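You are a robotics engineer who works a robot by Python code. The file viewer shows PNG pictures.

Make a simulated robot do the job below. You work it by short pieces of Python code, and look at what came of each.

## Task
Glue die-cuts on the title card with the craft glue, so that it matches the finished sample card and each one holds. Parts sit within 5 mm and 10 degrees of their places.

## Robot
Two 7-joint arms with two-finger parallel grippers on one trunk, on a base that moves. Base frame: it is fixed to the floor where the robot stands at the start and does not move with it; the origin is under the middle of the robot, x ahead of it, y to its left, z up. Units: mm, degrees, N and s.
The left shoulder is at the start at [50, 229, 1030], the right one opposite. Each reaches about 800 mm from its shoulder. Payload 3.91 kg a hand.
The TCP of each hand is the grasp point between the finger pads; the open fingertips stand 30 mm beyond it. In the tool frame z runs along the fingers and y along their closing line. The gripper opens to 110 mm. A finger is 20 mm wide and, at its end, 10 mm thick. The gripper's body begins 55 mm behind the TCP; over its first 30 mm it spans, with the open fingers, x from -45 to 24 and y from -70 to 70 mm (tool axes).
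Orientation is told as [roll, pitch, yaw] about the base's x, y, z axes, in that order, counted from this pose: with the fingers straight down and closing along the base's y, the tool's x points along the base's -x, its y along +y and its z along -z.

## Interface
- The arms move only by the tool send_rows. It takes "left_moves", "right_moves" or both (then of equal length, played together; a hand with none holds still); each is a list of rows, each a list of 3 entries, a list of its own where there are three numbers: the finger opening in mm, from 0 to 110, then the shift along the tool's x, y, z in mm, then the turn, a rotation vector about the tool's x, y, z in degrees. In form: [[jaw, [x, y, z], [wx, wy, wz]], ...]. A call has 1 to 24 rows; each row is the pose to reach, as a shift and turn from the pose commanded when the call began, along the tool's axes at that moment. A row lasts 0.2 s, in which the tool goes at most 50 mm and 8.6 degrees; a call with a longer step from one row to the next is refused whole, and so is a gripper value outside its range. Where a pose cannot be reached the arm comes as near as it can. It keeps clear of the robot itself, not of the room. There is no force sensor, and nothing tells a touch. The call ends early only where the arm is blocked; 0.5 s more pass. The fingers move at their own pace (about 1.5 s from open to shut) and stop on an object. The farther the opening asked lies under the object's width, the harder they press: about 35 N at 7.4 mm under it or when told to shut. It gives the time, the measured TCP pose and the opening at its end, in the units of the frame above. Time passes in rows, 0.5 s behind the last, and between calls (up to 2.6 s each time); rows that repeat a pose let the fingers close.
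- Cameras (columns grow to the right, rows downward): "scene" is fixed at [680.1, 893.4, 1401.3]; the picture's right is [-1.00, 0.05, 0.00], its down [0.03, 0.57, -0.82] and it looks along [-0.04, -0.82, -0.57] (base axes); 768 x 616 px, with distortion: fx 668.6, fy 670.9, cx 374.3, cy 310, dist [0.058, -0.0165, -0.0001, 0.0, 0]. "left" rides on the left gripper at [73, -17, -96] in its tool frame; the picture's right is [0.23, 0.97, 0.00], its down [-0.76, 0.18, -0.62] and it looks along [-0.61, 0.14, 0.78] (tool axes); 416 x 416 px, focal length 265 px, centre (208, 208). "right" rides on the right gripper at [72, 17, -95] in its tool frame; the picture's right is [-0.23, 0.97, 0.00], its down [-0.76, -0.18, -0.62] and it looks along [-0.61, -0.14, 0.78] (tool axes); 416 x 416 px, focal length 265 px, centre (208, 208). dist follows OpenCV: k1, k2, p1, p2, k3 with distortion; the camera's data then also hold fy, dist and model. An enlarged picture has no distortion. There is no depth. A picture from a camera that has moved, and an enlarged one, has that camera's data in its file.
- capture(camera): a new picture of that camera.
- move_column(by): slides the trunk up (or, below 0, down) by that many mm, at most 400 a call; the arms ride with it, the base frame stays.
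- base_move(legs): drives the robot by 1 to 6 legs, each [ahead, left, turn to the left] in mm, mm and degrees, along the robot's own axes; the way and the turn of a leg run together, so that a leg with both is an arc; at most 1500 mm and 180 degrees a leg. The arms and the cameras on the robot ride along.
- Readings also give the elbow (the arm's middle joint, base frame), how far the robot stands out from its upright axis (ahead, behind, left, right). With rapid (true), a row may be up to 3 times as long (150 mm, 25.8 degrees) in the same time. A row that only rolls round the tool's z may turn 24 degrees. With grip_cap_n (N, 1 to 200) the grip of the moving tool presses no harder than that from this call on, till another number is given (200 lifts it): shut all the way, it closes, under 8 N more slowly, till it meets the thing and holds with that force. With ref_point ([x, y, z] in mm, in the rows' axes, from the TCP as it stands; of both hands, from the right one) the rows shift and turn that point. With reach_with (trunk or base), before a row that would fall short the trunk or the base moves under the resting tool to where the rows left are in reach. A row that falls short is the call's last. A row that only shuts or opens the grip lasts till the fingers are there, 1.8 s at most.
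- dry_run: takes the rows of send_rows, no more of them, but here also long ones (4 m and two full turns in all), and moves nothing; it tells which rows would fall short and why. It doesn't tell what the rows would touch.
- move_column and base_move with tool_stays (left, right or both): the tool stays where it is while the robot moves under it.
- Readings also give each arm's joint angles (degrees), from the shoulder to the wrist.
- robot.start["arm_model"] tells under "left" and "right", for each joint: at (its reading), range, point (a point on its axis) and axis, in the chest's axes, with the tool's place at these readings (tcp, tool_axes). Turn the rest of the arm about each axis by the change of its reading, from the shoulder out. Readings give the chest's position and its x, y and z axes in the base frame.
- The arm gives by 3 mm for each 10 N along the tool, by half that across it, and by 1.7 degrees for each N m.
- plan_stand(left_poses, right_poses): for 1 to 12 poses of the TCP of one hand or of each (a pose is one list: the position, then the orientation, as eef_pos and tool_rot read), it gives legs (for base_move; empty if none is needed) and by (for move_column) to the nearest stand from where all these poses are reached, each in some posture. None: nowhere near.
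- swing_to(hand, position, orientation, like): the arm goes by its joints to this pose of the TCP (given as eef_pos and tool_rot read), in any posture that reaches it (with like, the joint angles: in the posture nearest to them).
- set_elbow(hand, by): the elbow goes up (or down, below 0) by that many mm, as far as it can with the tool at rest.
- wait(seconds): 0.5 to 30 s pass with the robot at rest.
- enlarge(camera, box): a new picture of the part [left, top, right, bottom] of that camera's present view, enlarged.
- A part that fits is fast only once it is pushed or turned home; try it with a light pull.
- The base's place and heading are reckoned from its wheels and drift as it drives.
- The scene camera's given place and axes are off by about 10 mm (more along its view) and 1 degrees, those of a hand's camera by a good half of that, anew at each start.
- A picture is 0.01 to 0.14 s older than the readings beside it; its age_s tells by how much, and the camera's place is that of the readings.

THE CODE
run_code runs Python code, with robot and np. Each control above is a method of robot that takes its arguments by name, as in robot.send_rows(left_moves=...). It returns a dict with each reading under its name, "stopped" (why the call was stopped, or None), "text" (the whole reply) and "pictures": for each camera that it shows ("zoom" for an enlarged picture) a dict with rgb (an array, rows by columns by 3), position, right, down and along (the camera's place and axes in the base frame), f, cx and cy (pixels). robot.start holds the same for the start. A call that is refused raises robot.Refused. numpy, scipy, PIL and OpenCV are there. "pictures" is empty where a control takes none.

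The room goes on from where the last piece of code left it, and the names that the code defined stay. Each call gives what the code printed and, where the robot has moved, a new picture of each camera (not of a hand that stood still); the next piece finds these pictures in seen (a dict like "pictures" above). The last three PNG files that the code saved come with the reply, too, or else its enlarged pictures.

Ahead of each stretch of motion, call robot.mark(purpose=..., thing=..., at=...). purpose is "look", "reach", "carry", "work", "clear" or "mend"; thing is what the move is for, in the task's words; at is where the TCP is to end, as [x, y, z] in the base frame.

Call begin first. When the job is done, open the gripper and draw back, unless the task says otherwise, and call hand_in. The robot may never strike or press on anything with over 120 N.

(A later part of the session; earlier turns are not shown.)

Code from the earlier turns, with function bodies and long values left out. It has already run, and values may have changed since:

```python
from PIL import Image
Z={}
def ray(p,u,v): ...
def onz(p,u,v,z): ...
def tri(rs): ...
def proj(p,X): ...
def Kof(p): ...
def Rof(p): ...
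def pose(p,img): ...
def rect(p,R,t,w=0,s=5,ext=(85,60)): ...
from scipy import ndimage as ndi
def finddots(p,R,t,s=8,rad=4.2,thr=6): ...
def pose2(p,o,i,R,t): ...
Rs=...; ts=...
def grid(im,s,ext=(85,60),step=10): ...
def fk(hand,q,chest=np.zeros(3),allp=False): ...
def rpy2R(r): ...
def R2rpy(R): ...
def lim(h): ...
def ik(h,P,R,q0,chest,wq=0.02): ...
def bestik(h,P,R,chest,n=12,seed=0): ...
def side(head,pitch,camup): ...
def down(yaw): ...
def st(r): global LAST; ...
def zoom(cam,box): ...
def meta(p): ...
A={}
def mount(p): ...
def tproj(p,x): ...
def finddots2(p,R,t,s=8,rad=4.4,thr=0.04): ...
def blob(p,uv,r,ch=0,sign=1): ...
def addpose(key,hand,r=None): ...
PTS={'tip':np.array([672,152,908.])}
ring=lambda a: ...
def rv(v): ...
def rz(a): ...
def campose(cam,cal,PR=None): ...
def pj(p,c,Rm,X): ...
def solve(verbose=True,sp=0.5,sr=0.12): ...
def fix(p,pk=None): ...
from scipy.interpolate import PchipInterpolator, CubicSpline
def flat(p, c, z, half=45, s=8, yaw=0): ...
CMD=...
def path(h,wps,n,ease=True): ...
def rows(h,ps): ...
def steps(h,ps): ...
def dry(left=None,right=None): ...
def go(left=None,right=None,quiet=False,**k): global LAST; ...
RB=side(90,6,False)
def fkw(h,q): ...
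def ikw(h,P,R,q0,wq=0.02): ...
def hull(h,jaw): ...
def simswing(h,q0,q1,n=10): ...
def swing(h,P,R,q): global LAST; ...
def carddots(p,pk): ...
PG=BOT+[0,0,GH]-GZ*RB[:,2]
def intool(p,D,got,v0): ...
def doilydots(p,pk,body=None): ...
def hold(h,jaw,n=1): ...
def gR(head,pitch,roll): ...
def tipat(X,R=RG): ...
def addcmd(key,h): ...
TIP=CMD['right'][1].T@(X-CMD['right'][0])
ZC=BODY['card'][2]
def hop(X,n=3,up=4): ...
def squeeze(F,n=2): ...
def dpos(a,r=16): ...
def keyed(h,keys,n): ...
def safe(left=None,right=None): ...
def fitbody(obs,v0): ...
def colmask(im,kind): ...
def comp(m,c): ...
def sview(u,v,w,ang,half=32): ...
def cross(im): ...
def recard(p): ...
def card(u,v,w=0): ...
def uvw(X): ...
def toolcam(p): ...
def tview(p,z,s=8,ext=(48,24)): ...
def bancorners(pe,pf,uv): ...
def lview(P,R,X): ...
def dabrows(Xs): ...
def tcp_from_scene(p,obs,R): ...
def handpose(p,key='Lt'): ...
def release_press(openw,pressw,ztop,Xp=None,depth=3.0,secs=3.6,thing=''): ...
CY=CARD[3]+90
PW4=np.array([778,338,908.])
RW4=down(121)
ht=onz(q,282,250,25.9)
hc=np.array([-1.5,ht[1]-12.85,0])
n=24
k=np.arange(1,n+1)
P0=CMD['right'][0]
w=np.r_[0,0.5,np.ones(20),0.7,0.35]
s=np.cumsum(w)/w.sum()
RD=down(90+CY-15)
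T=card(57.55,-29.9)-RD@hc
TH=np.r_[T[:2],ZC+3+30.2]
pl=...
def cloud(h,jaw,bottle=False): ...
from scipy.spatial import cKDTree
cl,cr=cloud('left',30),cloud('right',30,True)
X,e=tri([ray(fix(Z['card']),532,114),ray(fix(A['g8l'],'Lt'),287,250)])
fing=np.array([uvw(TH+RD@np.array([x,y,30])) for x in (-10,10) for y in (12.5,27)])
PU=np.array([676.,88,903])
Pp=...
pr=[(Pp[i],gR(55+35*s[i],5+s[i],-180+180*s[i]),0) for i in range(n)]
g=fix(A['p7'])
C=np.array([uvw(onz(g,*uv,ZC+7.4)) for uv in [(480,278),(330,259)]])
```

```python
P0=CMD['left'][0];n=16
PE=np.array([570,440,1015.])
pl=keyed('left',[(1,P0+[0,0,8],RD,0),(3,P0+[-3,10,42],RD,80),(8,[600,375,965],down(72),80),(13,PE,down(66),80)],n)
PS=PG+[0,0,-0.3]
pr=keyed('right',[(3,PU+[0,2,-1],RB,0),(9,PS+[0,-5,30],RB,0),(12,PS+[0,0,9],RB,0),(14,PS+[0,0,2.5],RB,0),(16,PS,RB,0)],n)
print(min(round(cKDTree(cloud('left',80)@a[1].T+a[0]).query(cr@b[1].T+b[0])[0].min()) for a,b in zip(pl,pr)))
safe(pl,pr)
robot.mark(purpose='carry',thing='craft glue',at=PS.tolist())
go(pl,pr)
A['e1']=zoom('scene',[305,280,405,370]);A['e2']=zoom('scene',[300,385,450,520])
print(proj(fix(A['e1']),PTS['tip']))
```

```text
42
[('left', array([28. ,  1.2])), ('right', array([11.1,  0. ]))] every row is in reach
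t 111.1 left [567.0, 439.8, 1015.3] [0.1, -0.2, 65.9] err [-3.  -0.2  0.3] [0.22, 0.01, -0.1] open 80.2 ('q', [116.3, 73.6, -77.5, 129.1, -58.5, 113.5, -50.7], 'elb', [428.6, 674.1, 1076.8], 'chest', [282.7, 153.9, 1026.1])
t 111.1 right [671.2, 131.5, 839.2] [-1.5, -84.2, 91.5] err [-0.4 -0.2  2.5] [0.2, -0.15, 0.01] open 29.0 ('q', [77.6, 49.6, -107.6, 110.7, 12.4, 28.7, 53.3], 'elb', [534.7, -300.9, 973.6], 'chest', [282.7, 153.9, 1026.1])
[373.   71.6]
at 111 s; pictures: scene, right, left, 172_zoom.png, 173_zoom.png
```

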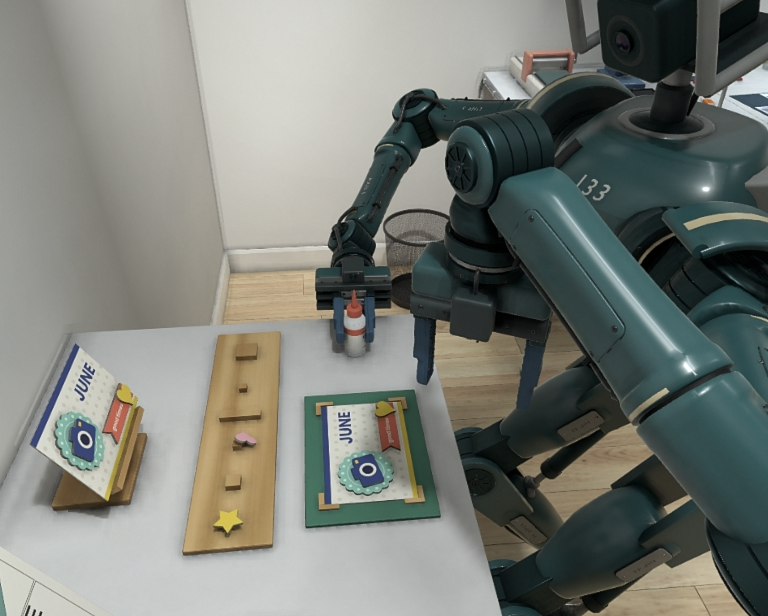

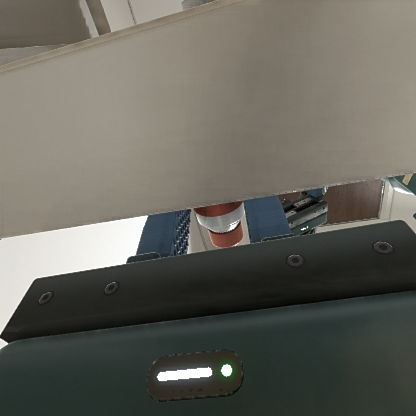

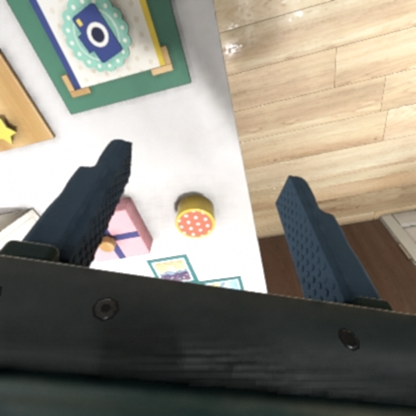

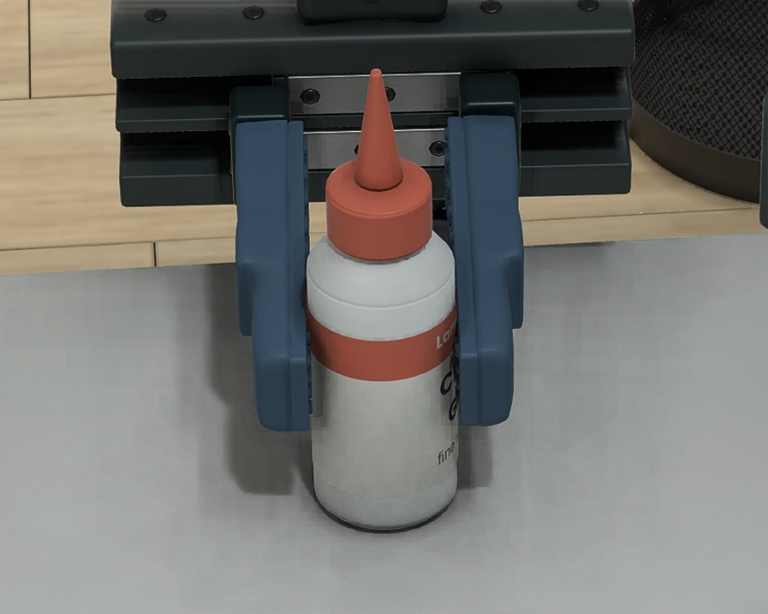

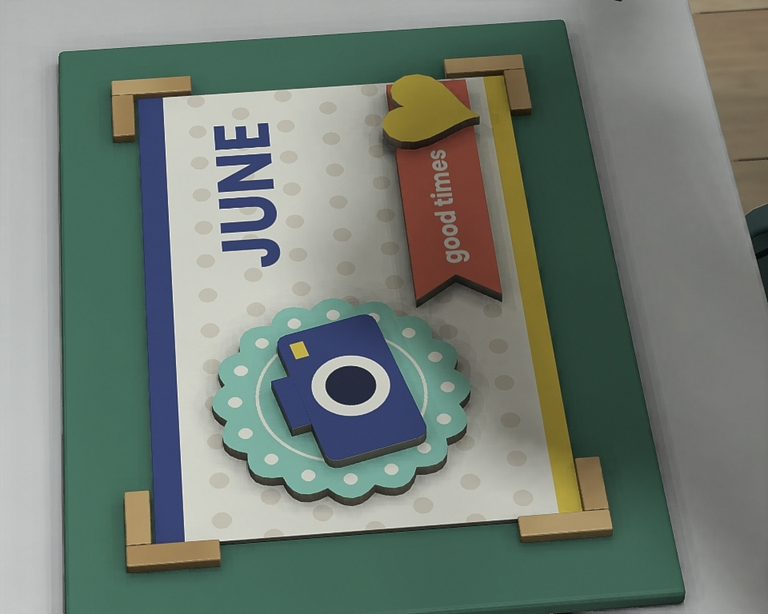

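```python
PX=np.array([671.6,35,900.])
robot.mark(purpose='clear',thing='craft glue',at=PX.tolist())
go(right=hold('right',70),quiet=True)
pr=keyed('right',[(1,PS+[0,-7,1],RB,70),(4,PS+[0,-55,12],RB,70),(9,PX,RB,70)],9);safe(right=pr)
go(right=pr)
A['f']=zoom('scene',[300,385,450,520]);A['fs']=zoom('scene',[20,335,190,515])
CARD=recard(A['f']);g=fix(A['f'])
ims=[]
for w in (3,6):
    a=rect(A['fs'],Rs,ts,w=w,s=4.5);b=rect(g,rz(CARD[3]),CARD[:3],w=w,s=4.5)
    ims.append(np.hstack([grid(a,4.5),grid(b,4.5)]))
Image.fromarray(np.vstack(ims)).save('a.png')
D1,g1,_=doilydots(A['f'],None,np.r_[card(-36.6,4.2,3),CARD[3]+90])
X=np.array([uvw(onz(g,*uv,ZC+3)) for uv in g1]);print('doily',(X-D1@rz(90).T).mean(0),len(D1))
print('lens',uvw(onz(g,351,385,ZC+6)),'heart',uvw(onz(g,479,119,ZC+6)),uvw(onz(g,403,107,ZC+6)),'banner',[uvw(onz(g,*uv,ZC+3)) for uv in [(415,299),(502,292)]])
B=zoom('scene',[170,280,440,570]);Image.fromarray(B['rgb']).save('b.png')
```

```text
t 112.1 right [671.1, 131.6, 836.5] [-1.1, -83.9, 91.1] err [-0.5 -0.1 -0.2] [-0.1, -0.12, 0.01] open 70.2 
[('right', array([19.,  0.]))] every row is in reach
t 114.3 right [672.2, 34.7, 900.5] [-1.1, -83.9, 91.2] err [ 0.6 -0.3  0.5] [-0.1, -0.12, 0.11] open 70.2 ('q', [91.6, 66.3, -112.4, 114.1, 4.4, 42.3, 67.7], 'elb', [470.7, -353.0, 1023.0], 'chest', [282.9, 153.9, 1026.1])
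28 [662.1, 338.11, -87.32] 0.09055082605366899
doily [-36.7   3.7   3. ] 14
lens [-36.6   1.3   6. ] heart [ 53.4 -41.1   6. ] [ 60.  -21.1   6. ] banner [array([ -7.1, -17.5,   3. ]), array([ -6.8, -39.9,   3. ])]
at 114 s; pictures: scene, right, a.png, b.png
```

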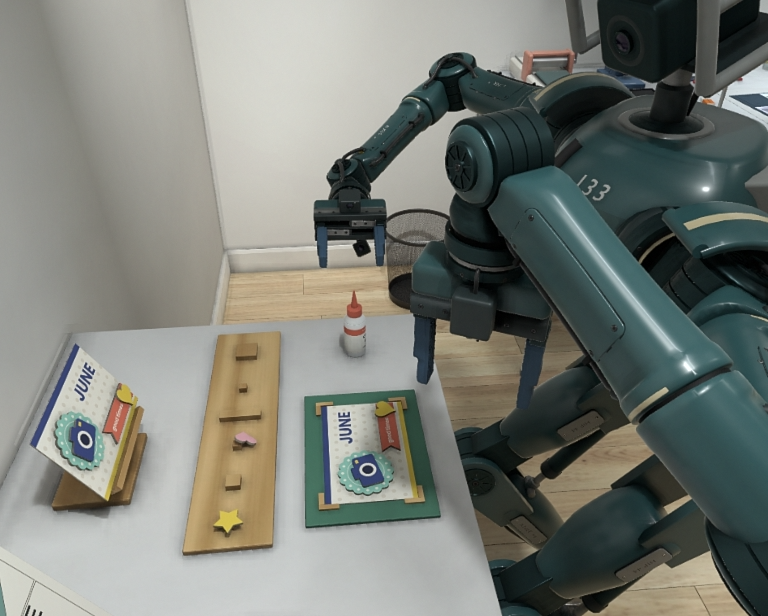

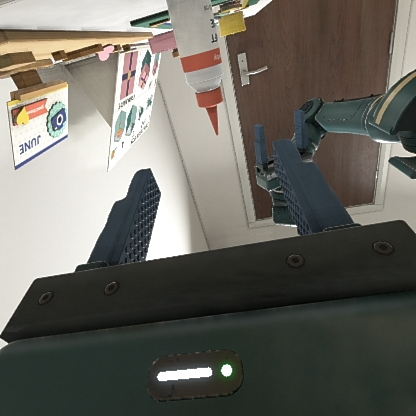

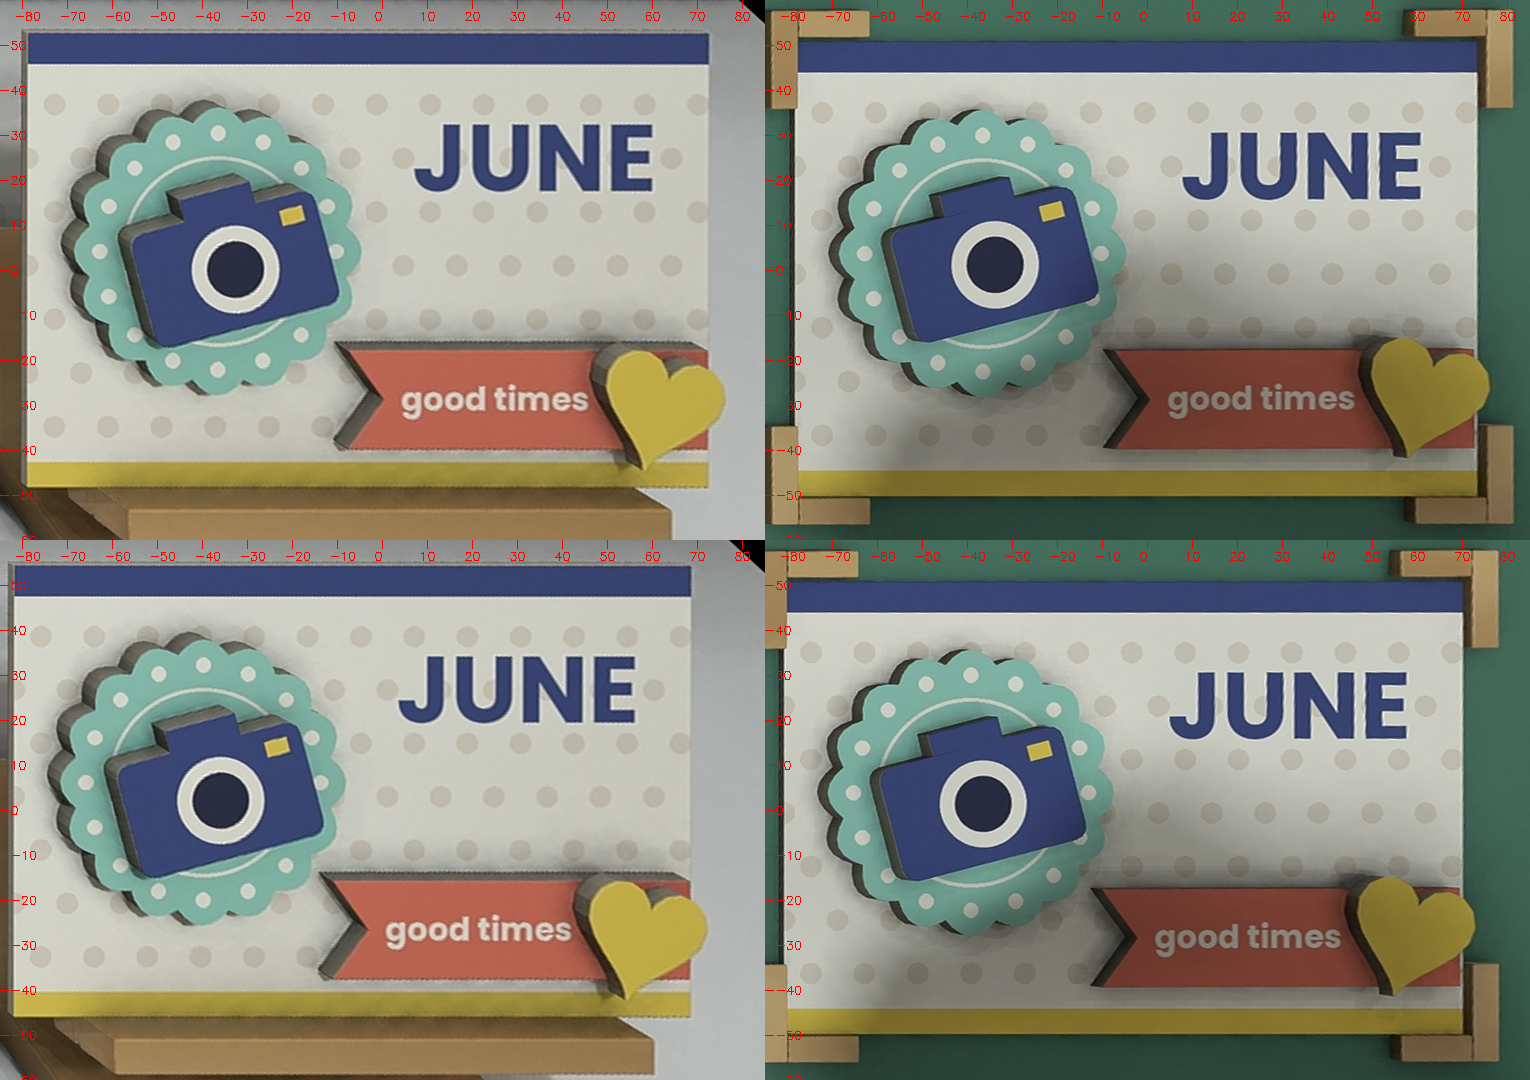

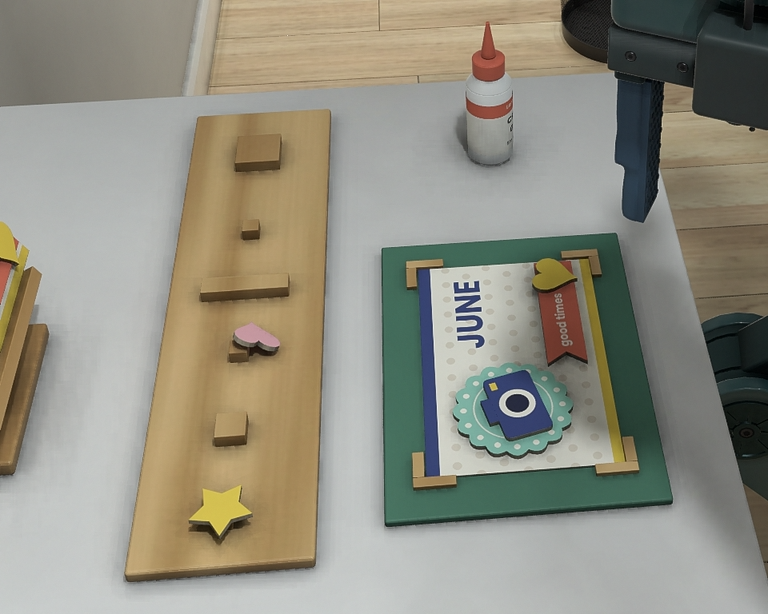

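```python
r=robot.wait(seconds=20);LAST=r
F=zoom('scene',[300,385,450,520])
d=np.abs(ndi.gaussian_filter(F['rgb'].astype(float),(1,1,0))-ndi.gaussian_filter(A['f']['rgb'].astype(float),(1,1,0))).max(2)[70:550,130:590]
print(r['t'],'largest change',d.max().round(1),'mean',d.mean().round(2))
```

```text
134.3 largest change 3.2 mean 0.62
at 134 s; pictures: scene, 183_zoom.png
```

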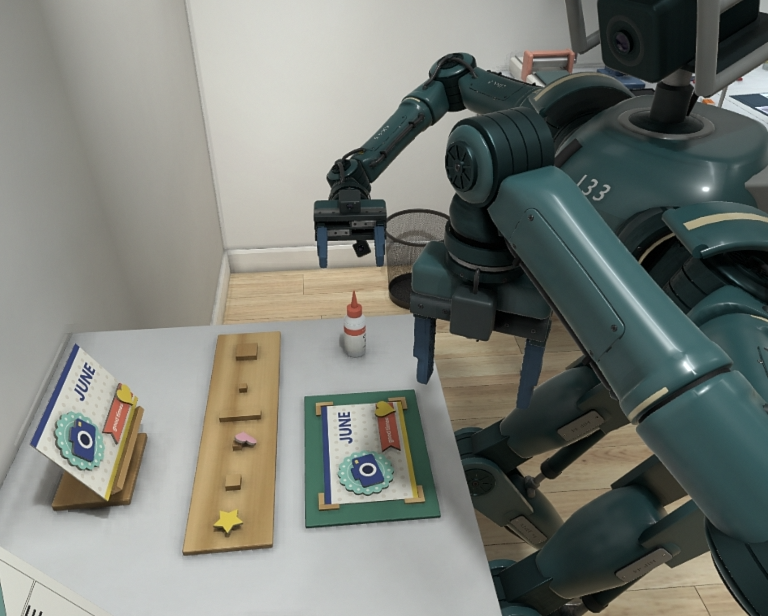

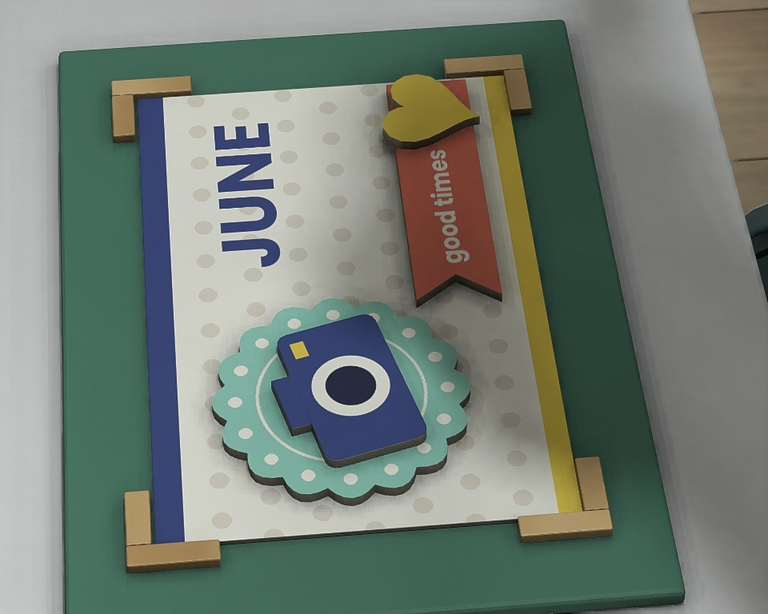

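Request:
hand_in()

```text
Handed in.
```

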